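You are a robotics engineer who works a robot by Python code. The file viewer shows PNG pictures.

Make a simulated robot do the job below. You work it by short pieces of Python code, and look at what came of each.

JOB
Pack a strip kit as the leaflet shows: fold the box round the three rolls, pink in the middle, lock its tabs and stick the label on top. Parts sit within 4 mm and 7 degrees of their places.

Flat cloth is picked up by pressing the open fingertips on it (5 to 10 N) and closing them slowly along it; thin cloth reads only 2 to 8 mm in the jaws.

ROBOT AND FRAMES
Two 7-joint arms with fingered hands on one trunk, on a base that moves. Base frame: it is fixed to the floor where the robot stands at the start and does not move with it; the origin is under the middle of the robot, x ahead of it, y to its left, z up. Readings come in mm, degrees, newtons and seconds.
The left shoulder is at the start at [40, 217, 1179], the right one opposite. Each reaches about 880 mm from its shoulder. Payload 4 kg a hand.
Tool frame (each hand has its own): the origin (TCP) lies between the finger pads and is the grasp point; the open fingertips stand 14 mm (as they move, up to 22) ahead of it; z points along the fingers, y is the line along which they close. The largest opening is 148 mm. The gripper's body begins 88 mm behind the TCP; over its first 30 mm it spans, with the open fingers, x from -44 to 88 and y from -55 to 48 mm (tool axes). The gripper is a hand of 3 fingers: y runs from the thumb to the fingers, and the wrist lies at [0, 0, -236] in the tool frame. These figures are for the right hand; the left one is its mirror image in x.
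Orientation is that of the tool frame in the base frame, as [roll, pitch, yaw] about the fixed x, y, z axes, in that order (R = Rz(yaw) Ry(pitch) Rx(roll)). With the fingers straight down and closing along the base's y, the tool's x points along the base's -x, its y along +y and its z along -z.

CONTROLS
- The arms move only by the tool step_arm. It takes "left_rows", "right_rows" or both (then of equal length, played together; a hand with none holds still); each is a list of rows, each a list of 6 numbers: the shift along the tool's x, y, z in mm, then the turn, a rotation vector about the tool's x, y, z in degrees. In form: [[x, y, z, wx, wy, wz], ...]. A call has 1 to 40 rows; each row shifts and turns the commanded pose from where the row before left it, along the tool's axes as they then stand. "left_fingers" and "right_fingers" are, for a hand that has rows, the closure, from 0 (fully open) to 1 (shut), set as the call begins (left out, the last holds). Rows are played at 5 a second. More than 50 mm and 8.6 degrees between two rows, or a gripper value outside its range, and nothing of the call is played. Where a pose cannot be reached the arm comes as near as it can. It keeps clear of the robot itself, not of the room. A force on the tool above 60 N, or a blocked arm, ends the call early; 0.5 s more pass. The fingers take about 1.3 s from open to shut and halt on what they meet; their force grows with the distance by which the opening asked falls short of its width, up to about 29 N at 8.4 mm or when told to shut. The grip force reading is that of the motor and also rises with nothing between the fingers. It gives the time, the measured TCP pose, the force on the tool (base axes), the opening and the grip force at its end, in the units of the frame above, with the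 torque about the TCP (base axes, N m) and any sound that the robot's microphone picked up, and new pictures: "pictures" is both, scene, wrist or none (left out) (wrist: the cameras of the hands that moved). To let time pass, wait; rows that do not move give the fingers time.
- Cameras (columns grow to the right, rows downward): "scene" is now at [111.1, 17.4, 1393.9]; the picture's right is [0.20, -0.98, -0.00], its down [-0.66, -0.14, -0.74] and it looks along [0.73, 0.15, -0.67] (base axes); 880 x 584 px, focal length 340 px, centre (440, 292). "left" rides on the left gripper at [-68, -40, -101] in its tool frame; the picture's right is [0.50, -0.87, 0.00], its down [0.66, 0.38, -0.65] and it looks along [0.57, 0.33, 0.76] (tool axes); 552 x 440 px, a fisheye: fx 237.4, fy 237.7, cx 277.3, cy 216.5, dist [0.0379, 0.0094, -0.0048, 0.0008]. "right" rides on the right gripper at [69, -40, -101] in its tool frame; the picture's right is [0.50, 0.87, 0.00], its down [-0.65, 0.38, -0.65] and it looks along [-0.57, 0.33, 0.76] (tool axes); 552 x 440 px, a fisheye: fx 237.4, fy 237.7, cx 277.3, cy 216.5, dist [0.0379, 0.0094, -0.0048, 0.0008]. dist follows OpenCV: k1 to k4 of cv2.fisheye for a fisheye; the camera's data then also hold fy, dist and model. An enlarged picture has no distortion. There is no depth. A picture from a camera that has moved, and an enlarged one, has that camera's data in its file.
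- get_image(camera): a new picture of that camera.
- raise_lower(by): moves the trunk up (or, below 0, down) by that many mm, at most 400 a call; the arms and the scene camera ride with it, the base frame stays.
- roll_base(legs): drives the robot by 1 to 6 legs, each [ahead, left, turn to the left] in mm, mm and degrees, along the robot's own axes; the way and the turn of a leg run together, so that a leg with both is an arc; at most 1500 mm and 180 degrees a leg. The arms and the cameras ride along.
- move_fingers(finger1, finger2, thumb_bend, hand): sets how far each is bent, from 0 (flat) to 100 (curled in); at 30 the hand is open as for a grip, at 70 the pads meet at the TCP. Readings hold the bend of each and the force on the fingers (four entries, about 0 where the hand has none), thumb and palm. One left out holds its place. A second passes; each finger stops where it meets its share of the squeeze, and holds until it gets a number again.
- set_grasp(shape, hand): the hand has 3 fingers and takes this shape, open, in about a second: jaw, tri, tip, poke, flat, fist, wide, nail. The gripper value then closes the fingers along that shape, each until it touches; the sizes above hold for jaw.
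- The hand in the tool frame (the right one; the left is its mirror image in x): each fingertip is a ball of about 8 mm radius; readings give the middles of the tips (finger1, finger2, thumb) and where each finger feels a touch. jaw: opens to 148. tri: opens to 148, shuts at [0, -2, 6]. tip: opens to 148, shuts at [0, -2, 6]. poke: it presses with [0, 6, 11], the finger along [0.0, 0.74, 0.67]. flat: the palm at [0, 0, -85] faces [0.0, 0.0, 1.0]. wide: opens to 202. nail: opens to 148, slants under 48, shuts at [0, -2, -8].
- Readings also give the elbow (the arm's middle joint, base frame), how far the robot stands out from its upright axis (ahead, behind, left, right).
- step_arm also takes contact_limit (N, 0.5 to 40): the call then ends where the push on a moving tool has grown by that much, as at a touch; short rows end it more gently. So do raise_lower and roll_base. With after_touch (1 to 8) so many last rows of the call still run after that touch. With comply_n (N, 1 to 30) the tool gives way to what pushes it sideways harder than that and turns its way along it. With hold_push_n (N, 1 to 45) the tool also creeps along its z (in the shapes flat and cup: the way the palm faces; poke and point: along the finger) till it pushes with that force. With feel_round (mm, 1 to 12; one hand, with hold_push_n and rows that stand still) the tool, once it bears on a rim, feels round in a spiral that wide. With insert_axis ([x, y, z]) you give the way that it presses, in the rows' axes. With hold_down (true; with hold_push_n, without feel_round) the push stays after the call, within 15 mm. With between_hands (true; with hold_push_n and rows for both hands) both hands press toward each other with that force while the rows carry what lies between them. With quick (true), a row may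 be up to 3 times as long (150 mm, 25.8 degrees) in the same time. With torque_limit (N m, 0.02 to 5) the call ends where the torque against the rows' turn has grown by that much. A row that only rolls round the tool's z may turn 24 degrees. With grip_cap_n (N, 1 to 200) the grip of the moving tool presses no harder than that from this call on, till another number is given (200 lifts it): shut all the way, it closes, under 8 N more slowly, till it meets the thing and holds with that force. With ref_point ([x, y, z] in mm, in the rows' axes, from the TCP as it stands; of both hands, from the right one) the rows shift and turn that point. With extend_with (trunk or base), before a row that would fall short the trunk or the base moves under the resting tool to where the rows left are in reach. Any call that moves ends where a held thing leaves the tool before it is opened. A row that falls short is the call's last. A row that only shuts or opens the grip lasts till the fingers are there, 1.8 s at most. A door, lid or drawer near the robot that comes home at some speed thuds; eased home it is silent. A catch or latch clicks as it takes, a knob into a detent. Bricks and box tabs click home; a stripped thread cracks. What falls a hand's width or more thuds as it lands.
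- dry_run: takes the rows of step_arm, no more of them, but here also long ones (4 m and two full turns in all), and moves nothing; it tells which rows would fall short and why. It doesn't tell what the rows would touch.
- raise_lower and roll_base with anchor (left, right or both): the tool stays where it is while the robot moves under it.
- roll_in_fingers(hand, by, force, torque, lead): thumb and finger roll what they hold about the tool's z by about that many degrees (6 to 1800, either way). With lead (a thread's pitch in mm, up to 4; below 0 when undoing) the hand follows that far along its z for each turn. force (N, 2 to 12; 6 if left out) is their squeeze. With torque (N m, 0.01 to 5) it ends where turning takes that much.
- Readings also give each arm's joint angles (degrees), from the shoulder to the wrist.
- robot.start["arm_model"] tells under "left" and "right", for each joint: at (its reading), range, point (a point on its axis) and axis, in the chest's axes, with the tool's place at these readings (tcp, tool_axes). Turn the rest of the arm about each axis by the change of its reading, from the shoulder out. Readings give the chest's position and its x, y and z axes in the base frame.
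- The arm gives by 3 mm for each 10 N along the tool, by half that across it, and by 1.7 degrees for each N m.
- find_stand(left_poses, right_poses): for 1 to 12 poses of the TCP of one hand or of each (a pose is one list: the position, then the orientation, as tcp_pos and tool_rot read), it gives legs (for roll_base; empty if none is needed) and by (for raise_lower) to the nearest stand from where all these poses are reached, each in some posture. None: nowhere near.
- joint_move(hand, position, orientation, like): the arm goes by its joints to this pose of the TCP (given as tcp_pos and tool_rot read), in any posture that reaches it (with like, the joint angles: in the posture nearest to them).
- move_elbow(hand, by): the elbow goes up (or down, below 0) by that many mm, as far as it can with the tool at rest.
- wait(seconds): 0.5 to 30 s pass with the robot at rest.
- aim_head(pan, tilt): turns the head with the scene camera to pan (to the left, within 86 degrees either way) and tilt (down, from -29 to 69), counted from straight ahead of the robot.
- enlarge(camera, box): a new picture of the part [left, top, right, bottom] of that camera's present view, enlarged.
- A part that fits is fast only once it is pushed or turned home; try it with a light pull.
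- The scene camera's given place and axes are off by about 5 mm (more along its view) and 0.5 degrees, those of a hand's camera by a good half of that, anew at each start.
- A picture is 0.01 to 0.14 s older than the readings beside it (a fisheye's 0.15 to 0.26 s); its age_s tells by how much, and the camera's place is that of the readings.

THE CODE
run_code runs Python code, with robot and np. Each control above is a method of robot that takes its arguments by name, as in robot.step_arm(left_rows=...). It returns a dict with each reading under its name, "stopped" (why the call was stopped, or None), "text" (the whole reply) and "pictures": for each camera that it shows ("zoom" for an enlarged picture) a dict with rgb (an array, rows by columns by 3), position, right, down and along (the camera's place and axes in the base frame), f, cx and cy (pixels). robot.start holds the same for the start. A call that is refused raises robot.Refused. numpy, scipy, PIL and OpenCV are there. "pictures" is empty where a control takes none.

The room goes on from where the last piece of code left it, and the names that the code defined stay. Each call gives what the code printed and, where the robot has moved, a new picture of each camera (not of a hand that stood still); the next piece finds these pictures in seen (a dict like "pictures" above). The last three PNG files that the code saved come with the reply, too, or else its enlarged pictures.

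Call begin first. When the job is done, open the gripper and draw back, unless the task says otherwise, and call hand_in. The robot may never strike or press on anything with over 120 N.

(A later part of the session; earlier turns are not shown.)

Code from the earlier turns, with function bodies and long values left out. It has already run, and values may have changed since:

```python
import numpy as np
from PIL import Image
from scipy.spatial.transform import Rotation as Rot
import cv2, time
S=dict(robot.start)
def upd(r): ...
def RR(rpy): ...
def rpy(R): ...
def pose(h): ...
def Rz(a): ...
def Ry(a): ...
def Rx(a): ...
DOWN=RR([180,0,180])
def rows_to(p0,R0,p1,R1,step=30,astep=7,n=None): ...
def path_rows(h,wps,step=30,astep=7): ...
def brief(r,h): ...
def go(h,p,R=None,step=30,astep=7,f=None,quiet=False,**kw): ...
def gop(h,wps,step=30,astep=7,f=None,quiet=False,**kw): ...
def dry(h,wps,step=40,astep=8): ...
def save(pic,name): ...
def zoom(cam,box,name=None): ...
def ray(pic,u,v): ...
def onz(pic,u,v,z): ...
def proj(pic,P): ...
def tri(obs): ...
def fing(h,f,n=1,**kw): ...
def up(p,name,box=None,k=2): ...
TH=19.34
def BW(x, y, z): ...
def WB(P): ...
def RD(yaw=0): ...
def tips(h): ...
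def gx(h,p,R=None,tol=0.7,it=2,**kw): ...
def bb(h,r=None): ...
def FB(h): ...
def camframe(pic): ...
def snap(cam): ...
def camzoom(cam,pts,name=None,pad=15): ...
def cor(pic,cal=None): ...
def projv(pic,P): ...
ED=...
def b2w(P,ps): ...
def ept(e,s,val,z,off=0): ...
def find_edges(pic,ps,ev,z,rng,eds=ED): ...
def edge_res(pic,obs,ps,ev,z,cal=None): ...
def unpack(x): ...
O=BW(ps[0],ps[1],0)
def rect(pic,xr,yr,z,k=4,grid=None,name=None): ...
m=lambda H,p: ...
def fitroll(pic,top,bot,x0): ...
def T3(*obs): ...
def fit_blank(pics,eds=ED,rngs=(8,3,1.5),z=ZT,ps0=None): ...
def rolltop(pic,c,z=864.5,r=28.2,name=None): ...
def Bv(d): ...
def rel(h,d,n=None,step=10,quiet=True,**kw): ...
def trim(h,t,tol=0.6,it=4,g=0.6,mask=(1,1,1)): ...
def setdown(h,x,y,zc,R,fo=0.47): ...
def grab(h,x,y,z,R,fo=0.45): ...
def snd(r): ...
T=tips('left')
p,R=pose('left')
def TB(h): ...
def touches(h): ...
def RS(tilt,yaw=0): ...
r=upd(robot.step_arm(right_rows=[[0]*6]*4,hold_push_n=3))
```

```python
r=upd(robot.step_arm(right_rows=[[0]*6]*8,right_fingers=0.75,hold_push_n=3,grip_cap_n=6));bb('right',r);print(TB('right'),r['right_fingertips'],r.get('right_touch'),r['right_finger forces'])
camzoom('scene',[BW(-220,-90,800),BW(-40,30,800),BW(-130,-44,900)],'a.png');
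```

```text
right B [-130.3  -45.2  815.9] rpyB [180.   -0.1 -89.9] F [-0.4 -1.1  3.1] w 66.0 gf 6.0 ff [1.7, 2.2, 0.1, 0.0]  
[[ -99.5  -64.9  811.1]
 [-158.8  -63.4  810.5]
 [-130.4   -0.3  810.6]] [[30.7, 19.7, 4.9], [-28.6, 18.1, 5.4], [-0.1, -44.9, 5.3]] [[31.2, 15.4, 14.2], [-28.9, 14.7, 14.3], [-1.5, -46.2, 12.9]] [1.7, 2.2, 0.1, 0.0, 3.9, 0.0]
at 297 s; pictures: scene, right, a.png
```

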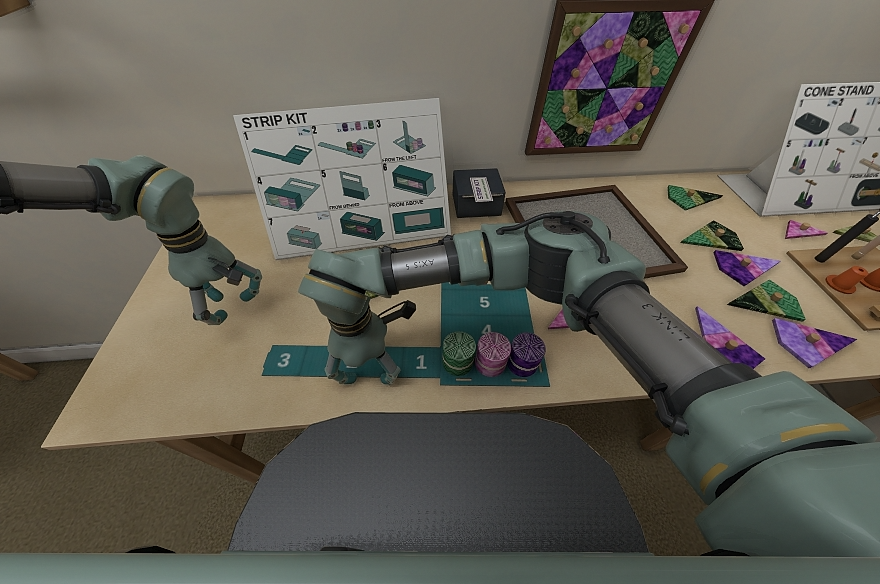

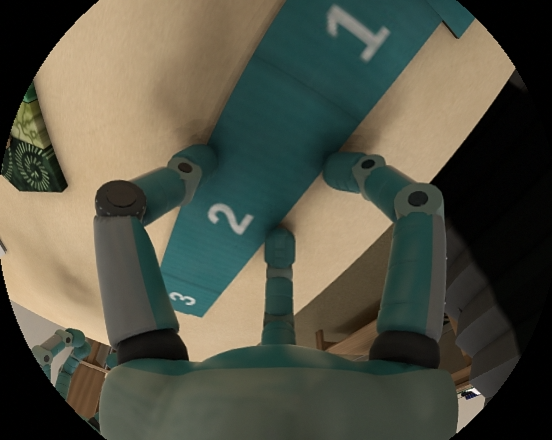

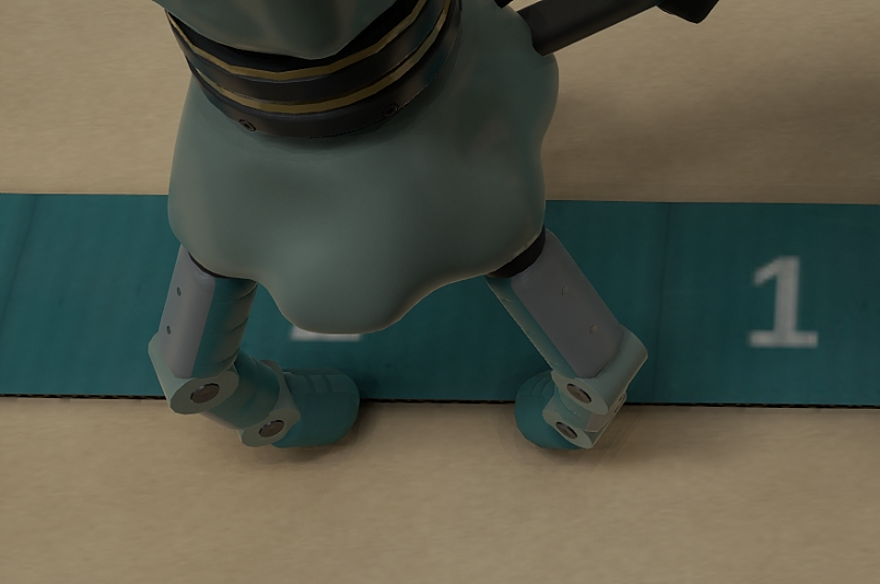

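```python
r=rel('right',(0,0,9),n=5,quiet=False);print(TB('right'),r.get('right_touch'),r['right_finger forces'])
camzoom('scene',[BW(-330,-90,800),BW(0,30,800),BW(-130,-44,900)],'a.png');
```

```text
right B [-130.3  -44.7  822.9] rpyB [179.9  -0.2 -90. ] F [-1.   1.   0.8] w 64.5 gf 6.1 ff [0.0, 2.1, 0.1, 0.0]  
[[-102.3  -62.   818.3]
 [-157.4  -63.1  817.5]
 [-129.8    0.7  817.3]] [None, [-27.6, 13.4, 14.2], [-4.1, -48.3, 13.7]] [0.0, 2.1, 0.1, 0.0, 2.5, 0.1]
at 299 s; pictures: scene, right, a.png
```

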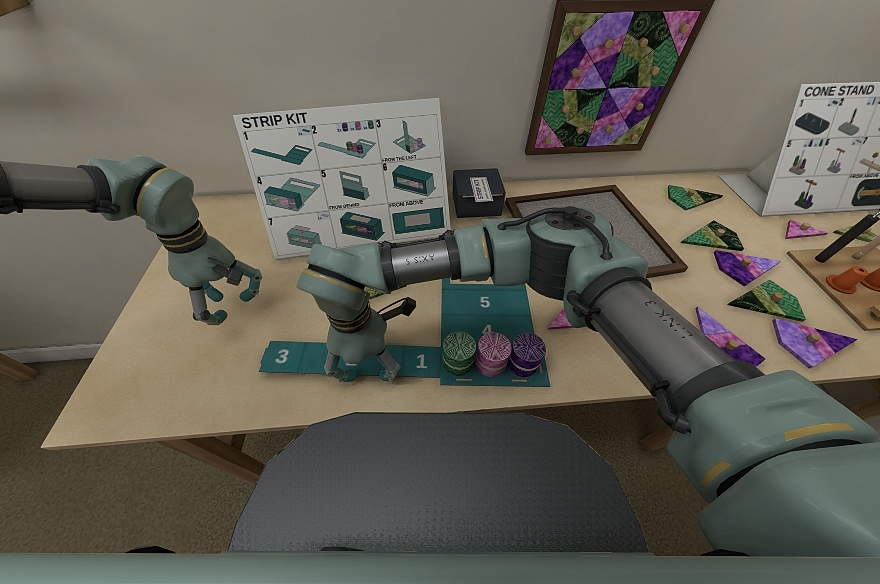

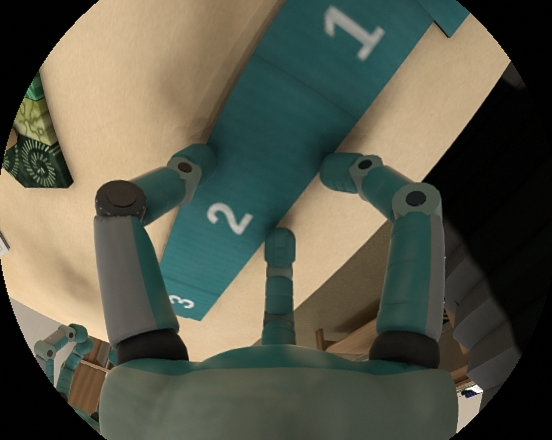

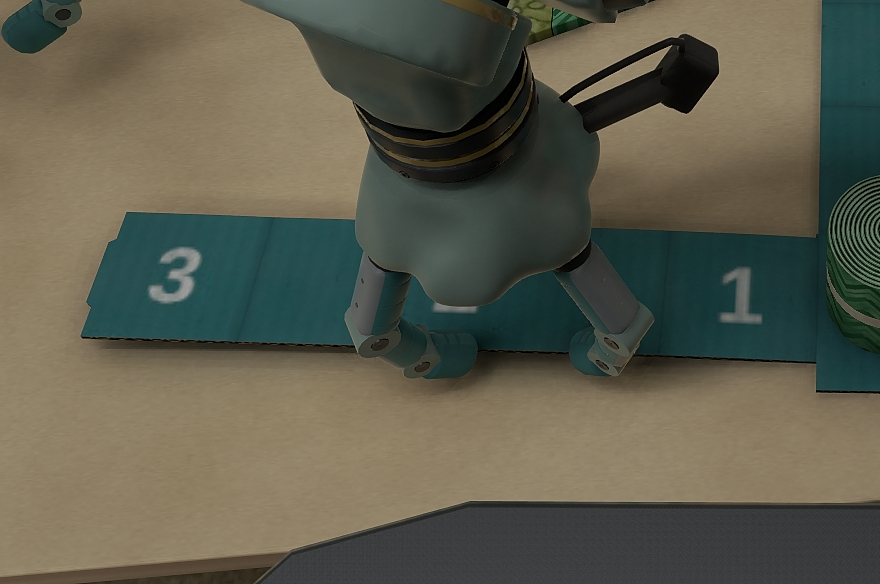

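```python
EX=Bv((1,0,0));EY=Bv((0,1,0));EZ=np.array([0,0,1.])
def arc(h,c,axis,ang,dstep=2.5,turn=1.0,extra=(0,0,0),**kw):
    p0,R0=pose(h);c=BW(*c);n=int(np.ceil(abs(ang)/dstep));rows=[];p,R=p0,R0
    for i in range(1,n+1):
        a=np.radians(ang*i/n)
        p1=c+Rot.from_rotvec(axis*a).as_matrix()@(p0-c)+Bv(extra)*i/n;R1=Rot.from_rotvec(axis*a*turn).as_matrix()@R0
        rows+=rows_to(p,R,p1,R1,n=1);p,R=p1,R1
    r=upd(robot.step_arm(**{h+'_rows':rows},**kw));bb(h,r);return r
r=arc('right',(0,0,801),EY,7,dstep=1);print(r.get('right_touch'),r['right_finger forces'])
camzoom('scene',[BW(-330,-90,800),BW(200,30,800),BW(-130,-44,900)],'a.png')
r=upd(robot.set_grasp(shape='poke',hand='left'));print(r['left_fingertips'],r['left_bend'])
z=camzoom('scene',list(tips('left')),'b.png',pad=40)
```

```text
right B [-125.6  -46.1  838.7] rpyB [179.8   7.  -89.9] F [ 0.  -0.2  0.1] w 64.5 gf 6.1 ff [0.0, 2.3, 0.1, 0.1]  
[None, [-27.2, 13.6, 13.8], [-3.6, -47.9, 13.2]] [0.0, 2.3, 0.1, 0.1, 2.2, 0.1]
[[-15.7, 9.6, -31.1], [14.2, 9.2, -31.0], [0.2, 2.8, 4.9]] [78.0, 78.0, 93.0]
at 302 s; pictures: scene, right, left, a.png, b.png
```

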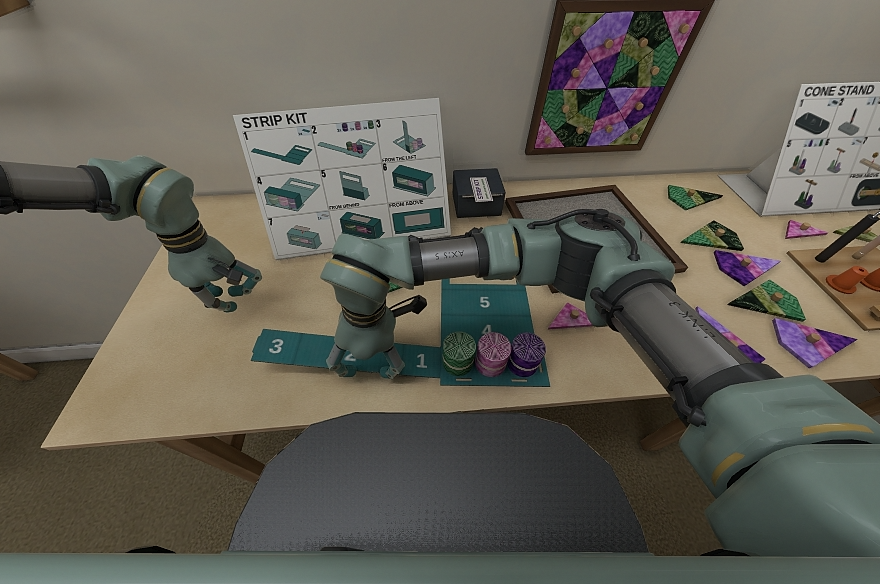

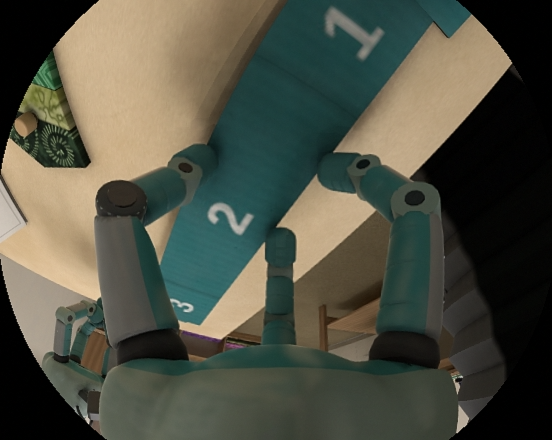

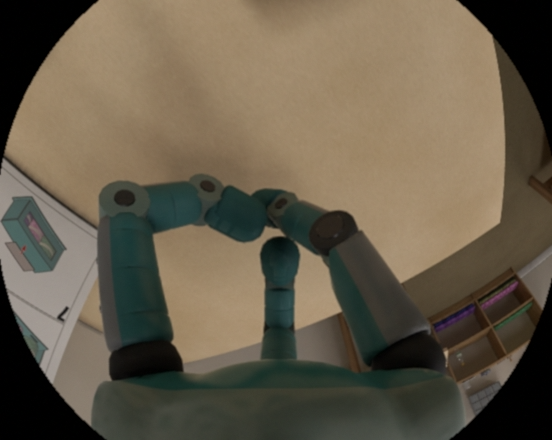

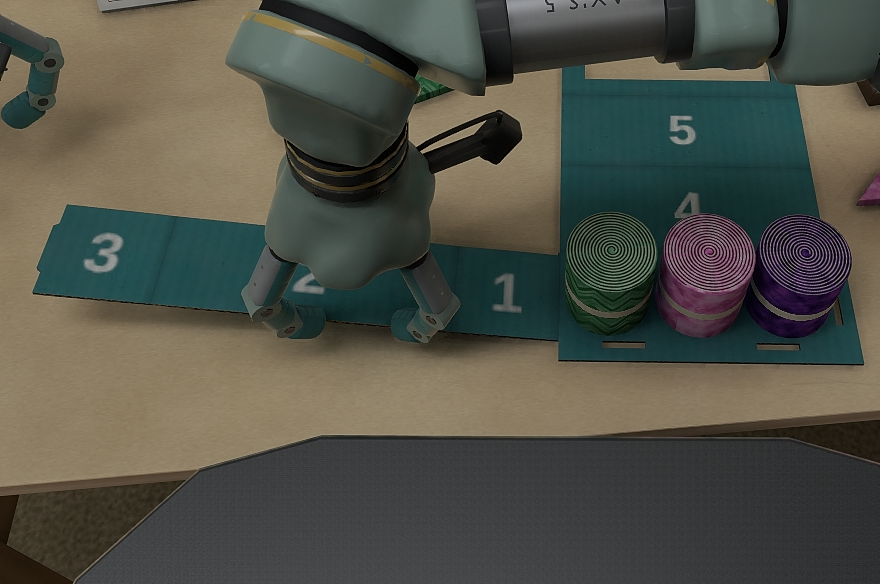

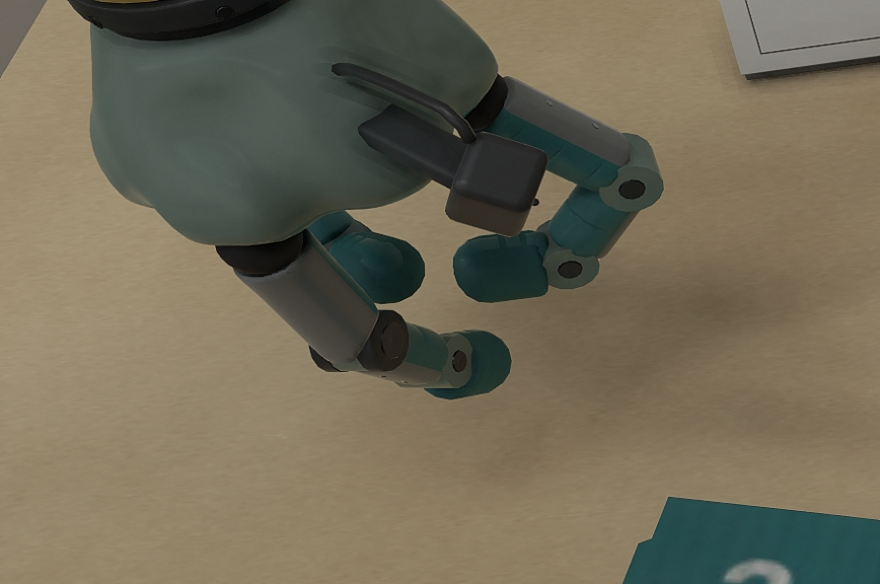

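```python
r=upd(robot.set_grasp(shape='flat',hand='left'));print(r['left_fingertips'],r['left_bend'])
r=upd(robot.move_fingers(finger1=100,finger2=100,hand='left'));r=upd(robot.wait(seconds=0.6));print(r['left_fingertips'],r['left_bend'],r['left_finger forces'])
z=camzoom('scene',list(tips('left')),'b.png',pad=40)
```

```text
[[-15.0, 12.4, 15.4], [16.9, 9.4, 14.5], [0.1, 31.3, -6.9]] [59.0, 60.0, 79.0]
[[-6.6, 1.9, 11.0], [5.7, 1.6, 9.3], [0.4, 32.7, -11.3]] [68.0, 69.0, 82.0] [0.1, 0.0, 0.0, 0.0, 0.1, 0.0]
at 305 s; pictures: scene, left, b.png
```

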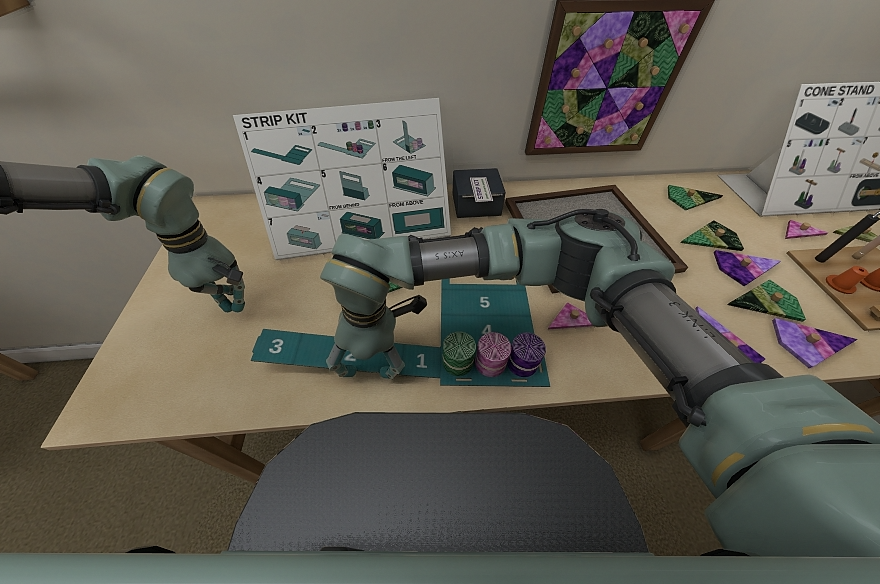

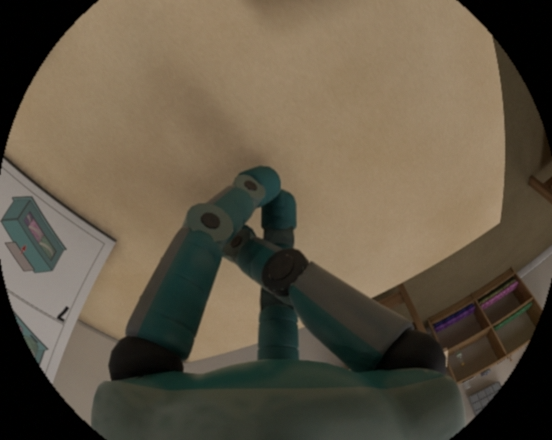

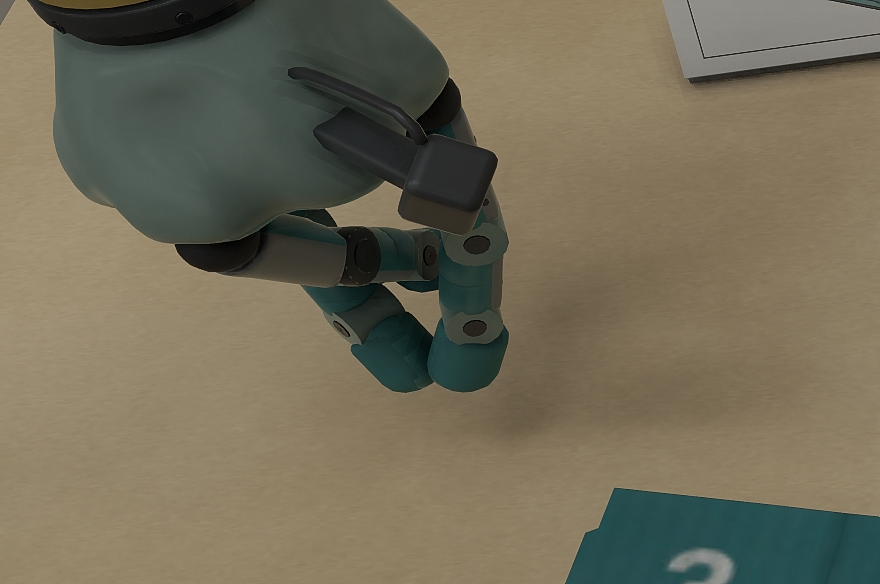

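```python
r=upd(robot.set_grasp(shape='flat',hand='left'));r=upd(robot.wait(seconds=0.6));print(r['left_fingertips'])
TIPF=np.array([0,11,15.])
def RX(t,yaw=0): # pointing +x(B), pitched t below horizontal
    return Rz(yaw)@Rot.from_rotvec(-EY*np.radians(90-t)).as_matrix()@RD(0)
def at(P,R,tip): return (BW(*P)-R@tip,R)
wps=[(BW(-400,20,920),RD(0)),at((-390,-25,880),RX(25),TIPF),at((-370,-25,828),RX(25),TIPF)]
dry('left',wps)
r=gop('left',wps,quiet=True);bb('left',r);print(TB('left'))
camzoom('scene',[BW(-420,-90,800),BW(-100,30,800),BW(-330,-44,900)],'a.png');
```

```text
[[-12.7, 13.0, 14.4], [15.1, 8.4, 14.7], [0.5, 34.0, -10.5]]
every row is in reach
left fingertips at the last pose, as now bent (base frame): [[485.0, 320.0, 826.0], [459.0, 309.0, 831.0], [462.0, 346.0, 818.0]]
left B [-380.3  -25.2  845.3] rpyB [-115.1   -0.1  179.9] F [-0.3 -0.9  0.3] w 0.0 gf 0.1 ff [0.0, 0.0, 0.1, 0.1]  
[[-372.8  -12.5  827.4]
 [-370.6  -40.3  831.5]
 [-404.3  -25.7  819. ]]
at 312 s; pictures: scene, left, a.png
```

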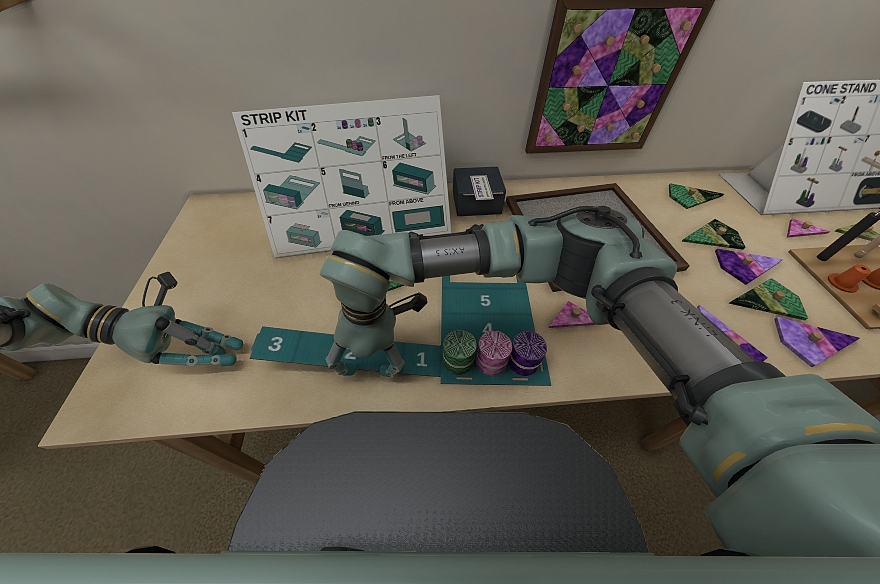

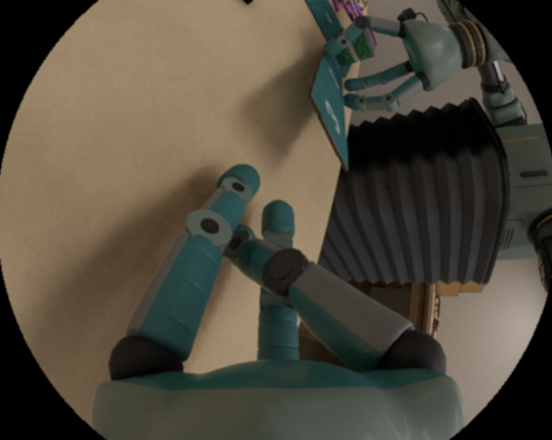

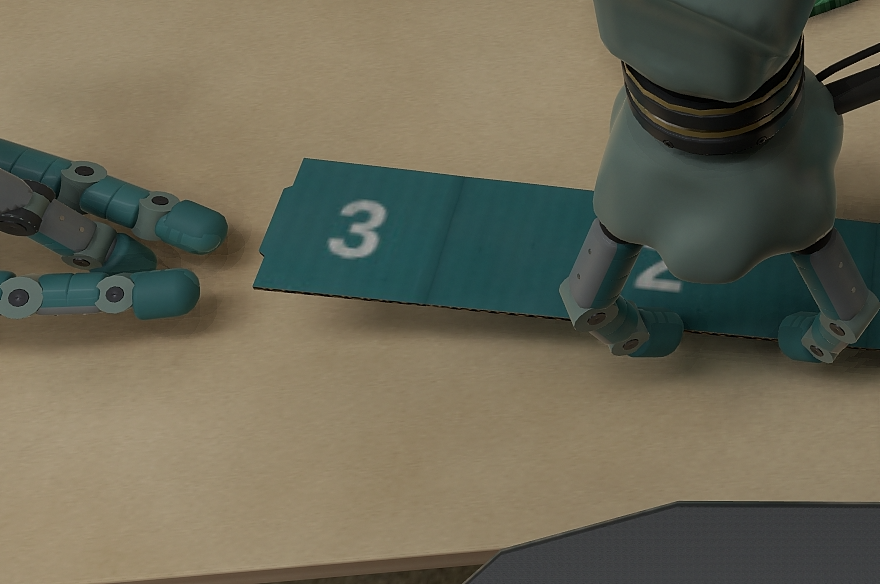

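```python
z=camzoom('scene',[BW(-420,-90,800),BW(-100,30,800),BW(-330,-44,900)]);w=snap('left')
a=T3((z,253,289),(w,349,169));b=T3((z,304,158),(w,310,94));print(a,b)
if a[0][2]>848:
    r=rel('left',(82,2,0),step=8,contact_limit=2,quiet=False);print(TB('left'))
    camzoom('scene',[BW(-420,-90,800),BW(-100,30,800),BW(-330,-44,900)],'a.png');
```

```text
(array([-315.5,  -56.3,  864.8]), array([0.1, 0.1])) (array([-315.4,    7.3,  863.5]), array([0.2, 0.2]))
left B [-295.8  -23.2  845.1] rpyB [-115.2   -0.1  179.9] F [-0.   0.9  0.6] w 0.0 gf 0.0 ff [0.1, 0.1, 0.0, 0.0]  
[[-288.3  -10.5  827.2]
 [-286.1  -38.3  831.3]
 [-319.8  -23.7  818.8]]
at 316 s; pictures: scene, left, a.png
```

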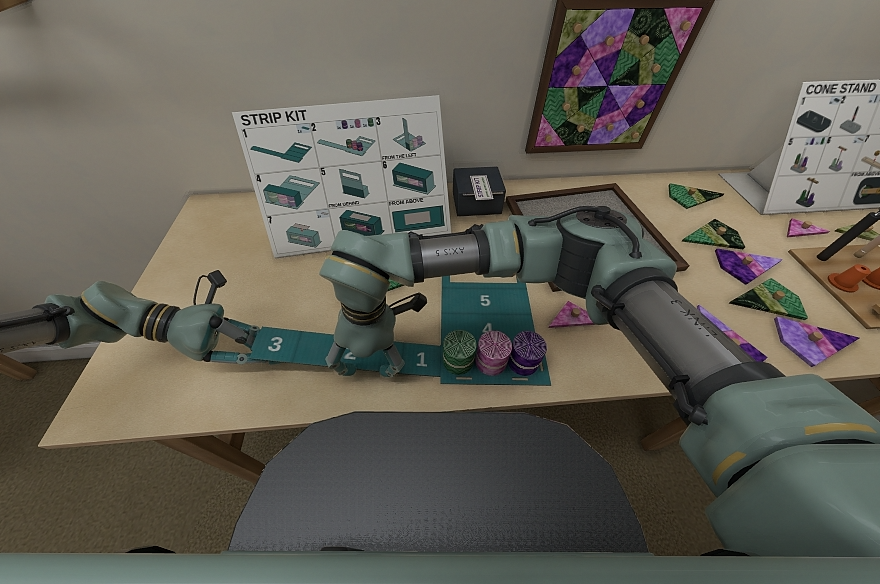

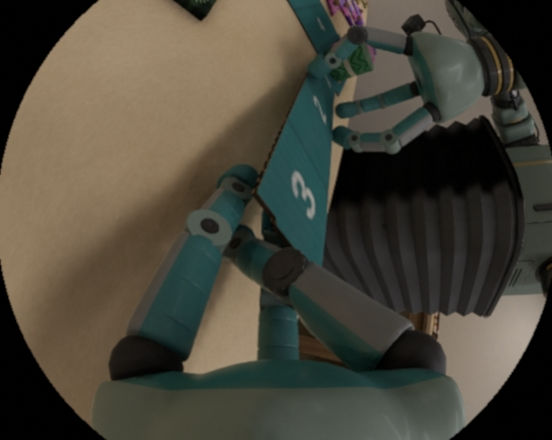

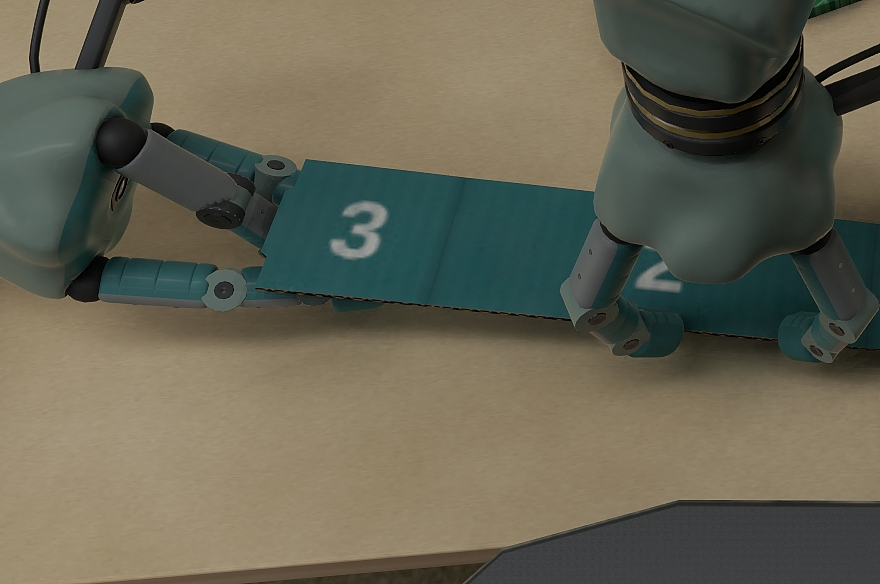

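```python
rel('left',(3,0,11),step=4,quiet=False)
r=fing('right',0.3,5);bb('right',r)
r=rel('right',(8,0,60),step=10,quiet=False)
r=gop('right',[(BW(-100,-20,945),RD(90)),(BW(125,100,945),RD(75)),(BW(125,100,828),RD(75))],f=0.55,quiet=True);bb('right',r)
r=rel('right',(0,0,-16),n=12,contact_limit=3,quiet=False)
r=upd(robot.step_arm(right_rows=[[0]*6]*6,hold_push_n=12,hold_down=True));bb('right',r)
EDB=[e for e in ED if e[0] not in('stripF','stripB','stripE','tabE')]
s=camzoom('scene',[BW(-330,-90,800),BW(200,215,800),BW(200,-77,800),BW(-330,-44,900)],'a.png');PB=fit_blank([s],EDB)
```

```text
left B [-293.5  -22.5  856.4] rpyB [-115.2   -0.1  179.9] F [ 0.   0.3 -0.2] w 0.0 gf 0.0 ff [0.0, 0.1, 0.1, 0.2]  
right B [-125.6  -46.1  839.2] rpyB [179.8   6.9 -90. ] F [-0.6  0.2 -0.3] w 100.3 gf 0.1 ff [0.0, 0.0, 0.0, 0.0]  
right B [-116.6  -45.6  899.8] rpyB [179.8   7.  -90. ] F [0.1 0.9 0.5] w 100.3 gf 0.1 ff [0.0, 0.1, 0.0, 0.1]  
right B [123.6 100.4 827.1] rpyB [ 180.    -0.1 -105.1] F [-0.4 -0.3  0.7] w 66.6 gf 0.1 ff [0.0, 0.0, 0.0, 0.1]  
right B [123.5 101.7 817.8] rpyB [-180.     0.  -105.1] F [0.4 0.4 0.9] w 67.2 gf 0.1 ff [0.1, 1.3, 0.0, 0.0] STOP stopped in row 10 (right hand): the force on the tool changed by as much as was asked; the commanded pose now lies on the row's line, as far along as the tool got 
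right B [122.1 101.8 817.8] rpyB [ 179.8   -0.1 -105.1] F [ 0.8 -2.2 11.3] w 66.9 gf 0.1 ff [4.8, 7.7, 0.0, 0.0]  
blank pose [ 1.1   2.63 -1.2 ] n 206 med 0.11
at 329 s; pictures: scene, right, left, a.png
```

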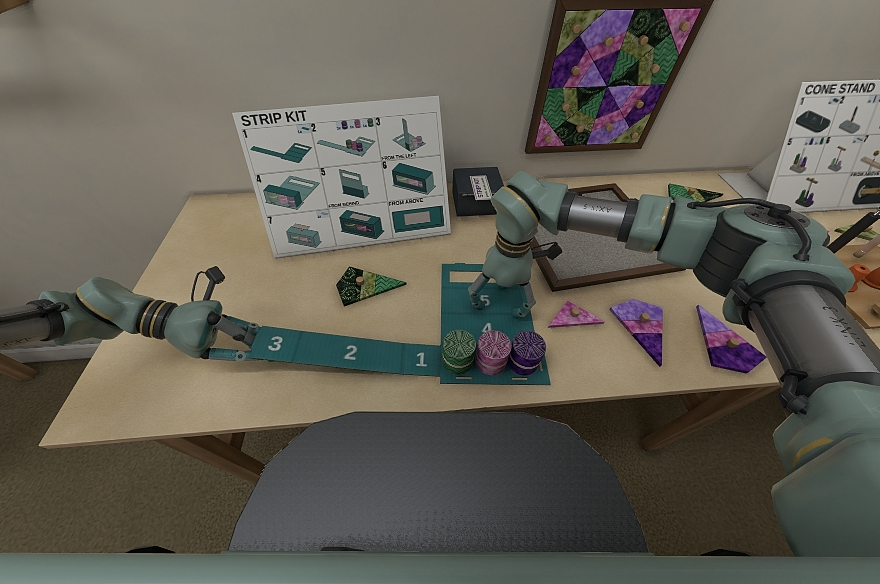

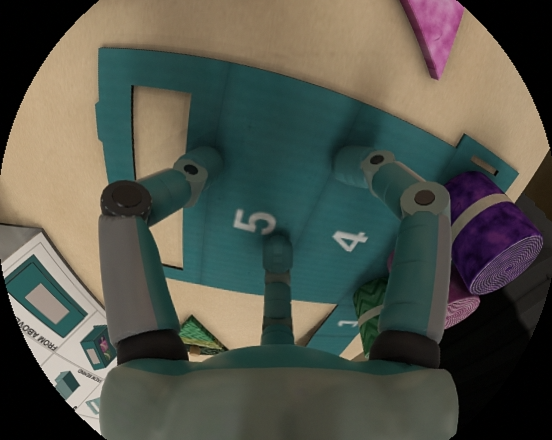

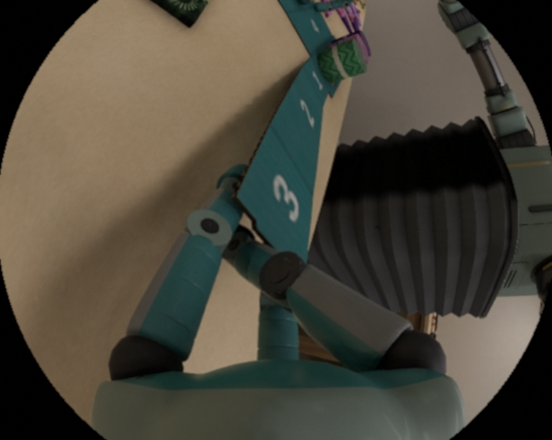

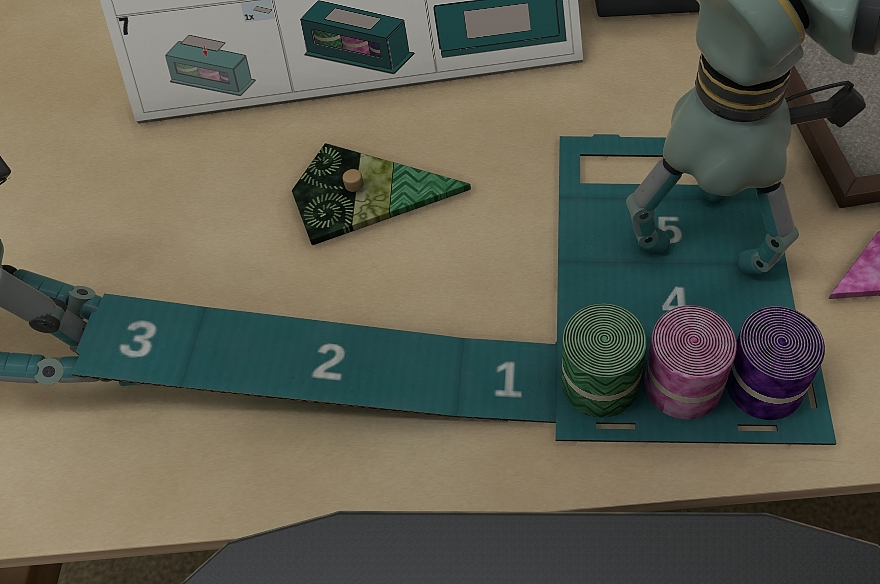

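```python
def set_frame(ps):
    global O,TH,EX,EY
    O=BW(ps[0],ps[1],0);TH=TH+ps[2];EX=Bv((1,0,0));EY=Bv((0,1,0))
set_frame(PB)
def ony(pic,u,v,y):
    o,d=ray(cor(pic),u,v);ob=WB(o);db=WB(o+d)-ob
    return ob+db*(y-ob[1])/db[1]
def onx(pic,u,v,x):
    o,d=ray(cor(pic),u,v);ob=WB(o);db=WB(o+d)-ob
    return ob+db*(x-ob[0])/db[0]
print([ony(s,*uv,-63.3) for uv in [(555,420),(456,416),(184,385),(75,374)]])
def sideview(pic,y,xr,zr,k=2.5,name=None,grid=50,gain=1.4):
    q=cor(pic);xs=np.arange(xr[0],xr[1],1/k);zs=np.arange(zr[1],zr[0],-1/k);X,Z=np.meshgrid(xs,zs)
    P=b2w(np.c_[X.ravel(),np.full(X.size,y),Z.ravel()],np.zeros(3))
    uv=projv(q,P).reshape(*X.shape,2).astype(np.float32)-0.5
    im=np.clip(cv2.remap(pic['rgb'],uv[...,0],uv[...,1],cv2.INTER_CUBIC).astype(float)*gain,0,255).astype(np.uint8)
    for a in np.arange(np.ceil(xr[0]/grid)*grid,xr[1],grid):
        u=int(round((a-xr[0])*k));cv2.putText(im,str(int(a)),(u+2,12),0,0.4,(255,255,0),1)
        for b in np.arange(np.ceil((zr[0]-802)/grid)*grid,zr[1]-802,grid):
            v=int(round((zr[1]-802-b)*k));cv2.drawMarker(im,(u,v),(255,255,0),cv2.MARKER_CROSS,7,1)
            if a<xr[0]+grid: cv2.putText(im,str(int(b)),(2,v-2),0,0.4,(255,255,0),1)
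    if name: Image.fromarray(im).save(name)
    return im
def polar(rad,ang,off=10):
    a=np.radians(ang);return (-rad*np.cos(a)-off*np.sin(a),-32.6,801+rad*np.sin(a)-off*np.cos(a))
print(TB('left'))
wps=[at(polar(283,15),RX(22),TIPF),at(polar(275,21),RX(14),TIPF),at(polar(262,28),RX(5),TIPF)]
dry('left',wps+[at(polar(200,45),RX(0),TIPF),at(polar(120,65),RX(0),TIPF),at(polar(60,85),RX(15),TIPF)])
r=gop('left',wps,step=8,astep=3,quiet=True);bb('left',r);print(r.get('left_touch'))
s=camzoom('scene',[BW(-330,-90,800),BW(200,0,800),BW(200,-77,800),BW(-300,0,1000)],'a.png')
sideview(s,-63.3,(-350,50),(780,1030),name='b.png');
```

```text
[array([ -0.7, -63.3, 804.8]), array([-70.3, -63.3, 809. ]), array([-247.8,  -63.3,  850.9]), array([-314.7,  -63.3,  864.4])]
[[-287.2  -19.3  838.5]
 [-284.4  -47.   842.6]
 [-318.4  -33.1  830.1]]
every row is in reach
left fingertips at the last pose, as now bent (base frame): [[599.0, -18.0, 858.0], [573.0, -28.0, 863.0], [577.0, 7.0, 844.0]]
left B [-248.9  -31.9  928.2] rpyB [-94.8   0.1 180. ] F [-0.1  0.8 -0.3] w 0.0 gf 0.1 ff [0.1, 0.3, 0.0, 0.0]  
None
at 332 s; pictures: scene, left, a.png, b.png
```

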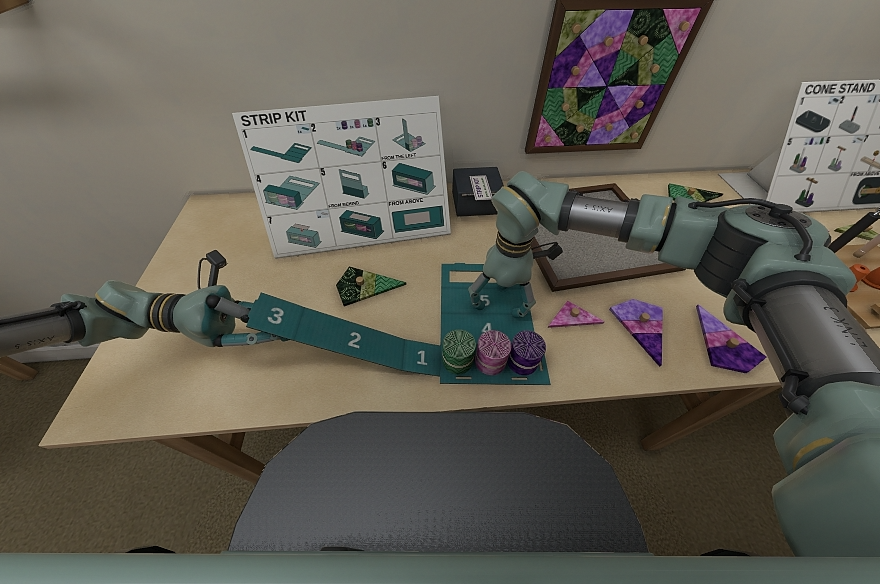

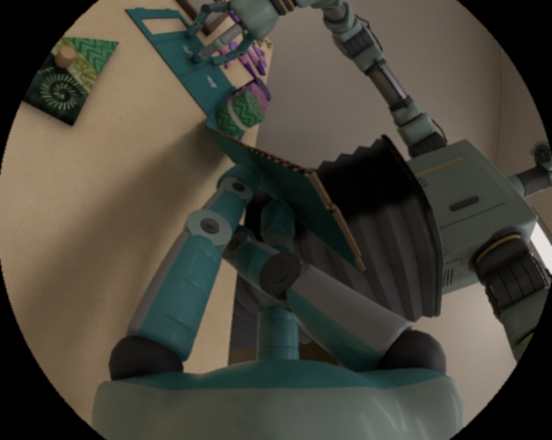

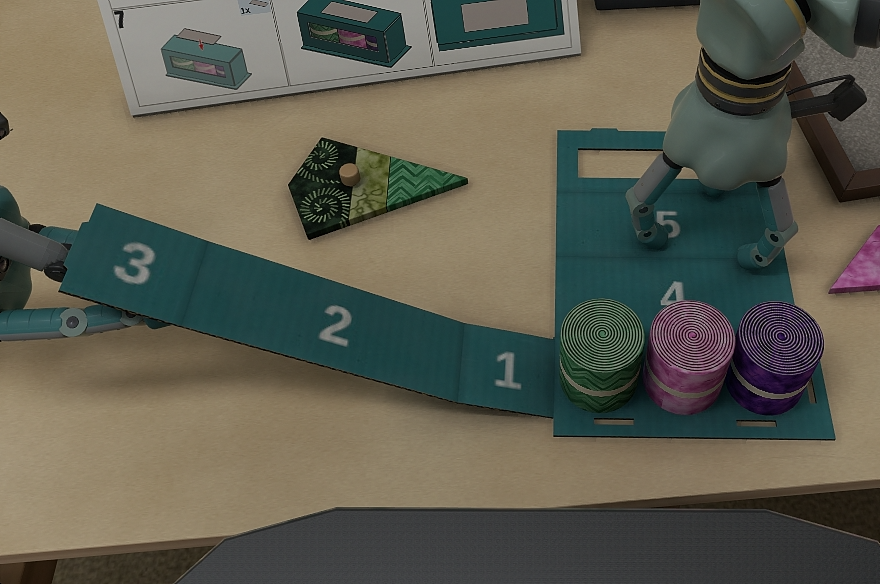

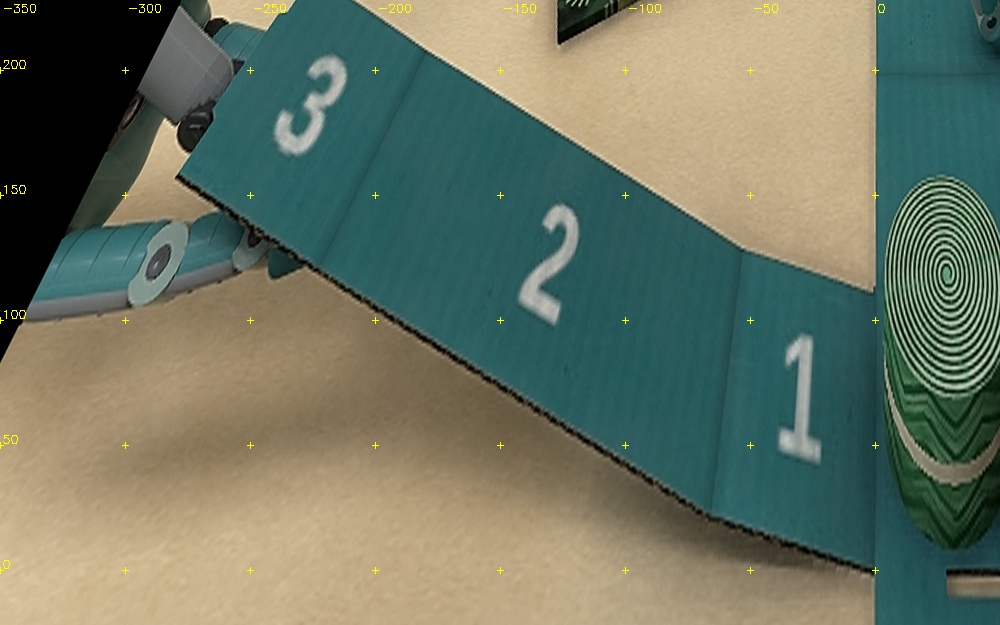

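```python
wps=[at(polar(235,35),RX(0),TIPF),at(polar(195,43),RX(0),TIPF),at(polar(150,50),RX(0),TIPF),at(polar(115,56),RX(3),TIPF)]
r=gop('left',wps,step=8,astep=3,quiet=True);bb('left',r);print(r.get('left_touch'),TB('left'))
s=camzoom('scene',[BW(-300,-90,800),BW(200,0,800),BW(200,-77,800),BW(-200,0,1120)],'a.png')
sideview(s,-63.3,(-300,100),(780,1130),name='b.png');bb('right')
```

```text
left B [-86.9 -33.8 900.9] rpyB [ -92.9   -0.  -179.9] F [-0.1 -0.5 -0.3] w 0.0 gf 0.0 ff [0.1, 0.4, 0.1, 0.0]  
[None, [19.9, 5.0, 22.6], None] [[-73.2 -21.1 887.2]
 [-72.7 -48.9 891.8]
 [-99.1 -34.3 867.5]]
right B [119.4 101.7 818.4] rpyB [ 179.9   -0.1 -104. ] F [ 1.7 -1.  11.3] w 66.9 gf 0.1 ff [4.9, 6.7, 0.0, 0.0]
at 337 s; pictures: scene, left, a.png, b.png
```

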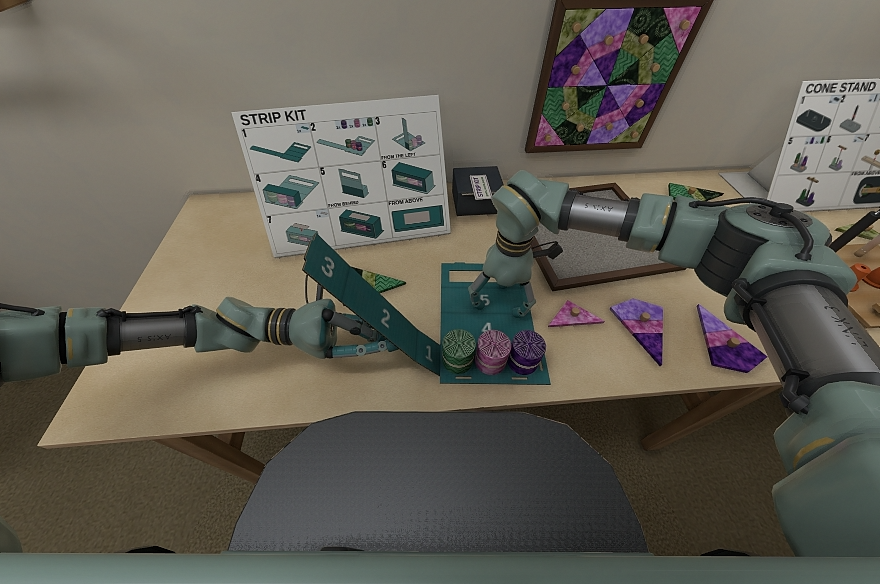

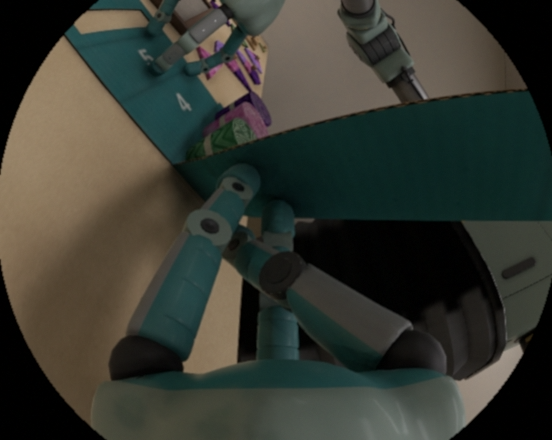

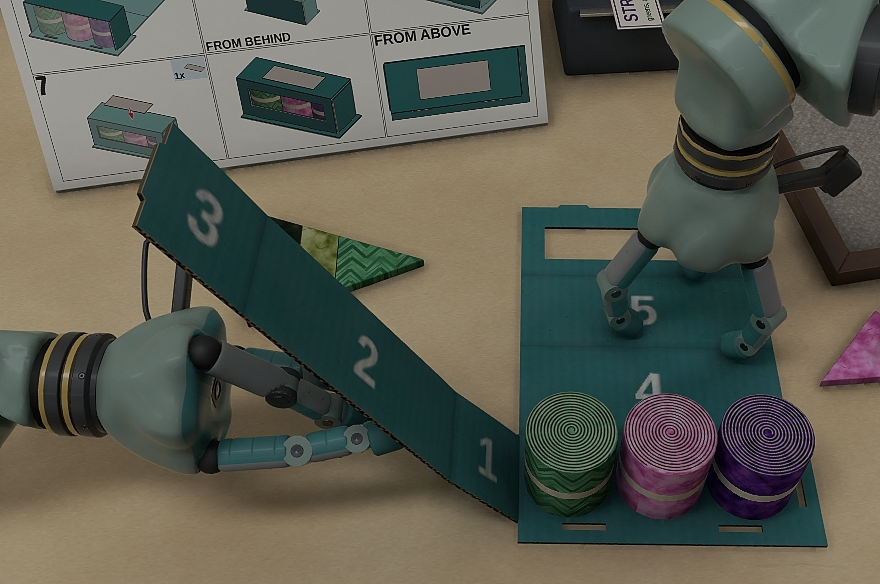

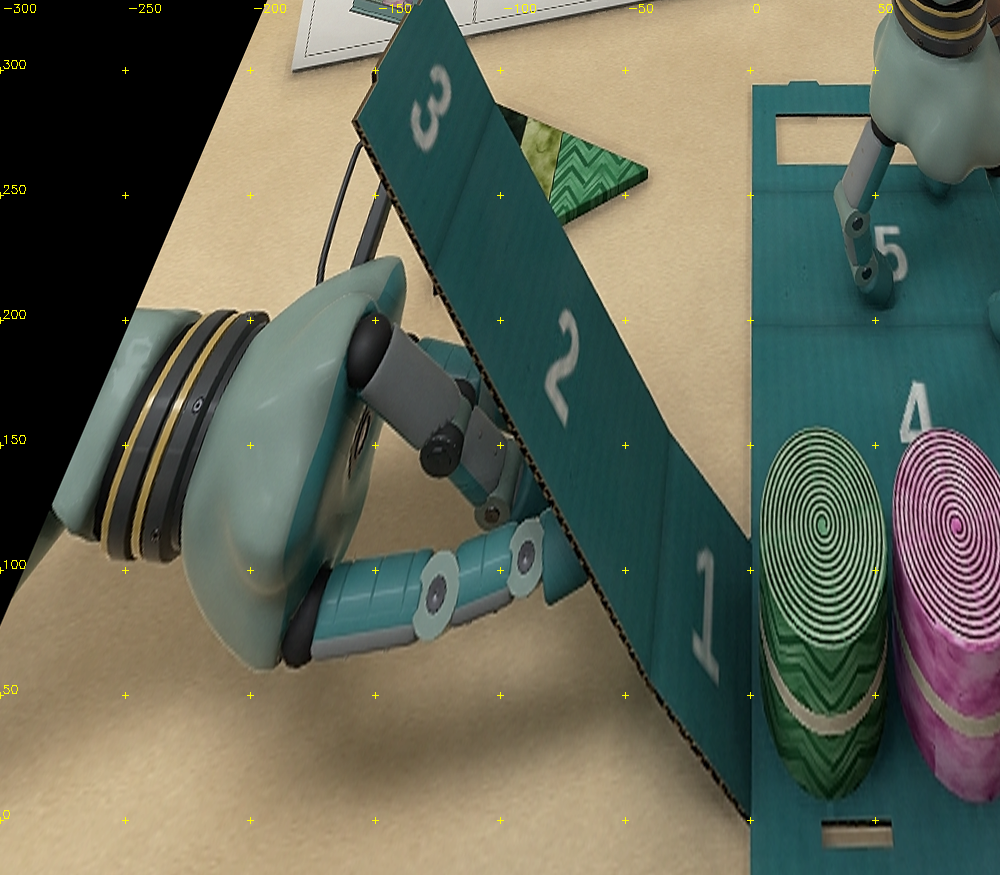

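```python
wps=[at(polar(85,60),RX(7),TIPF),at(polar(60,66),RX(13),TIPF),at(polar(55,76),RX(13),TIPF),at(polar(55,84),RX(13),TIPF)]
r=gop('left',wps,step=4,astep=2,quiet=True);bb('left',r);print(r.get('left_touch'),TB('left'))
s=camzoom('scene',[BW(-200,-90,800),BW(200,0,800),BW(200,-77,800),BW(-100,0,1140),BW(100,0,1140)],'a.png')
sideview(s,-63.3,(-200,200),(780,1140),name='b.png');bb('right')
```

```text
left B [-28.5 -31.6 869.7] rpyB [-103.1   -0.2  180. ] F [ 0.9 -0.3 -0.1] w 0.0 gf 0.0 ff [0.1, 0.5, 0.0, 0.0]  
[None, [21.1, 4.5, 24.2], None] [[-17.5 -18.9 853.7]
 [-15.6 -47.8 858.2]
 [-46.5 -32.2 839. ]]
right B [119.3 101.8 818.5] rpyB [ 179.8   -0.1 -103.9] F [ 0.5 -0.7 12.2] w 66.9 gf 0.0 ff [5.7, 6.1, 0.0, 0.1]
at 343 s; pictures: scene, left, a.png, b.png
```

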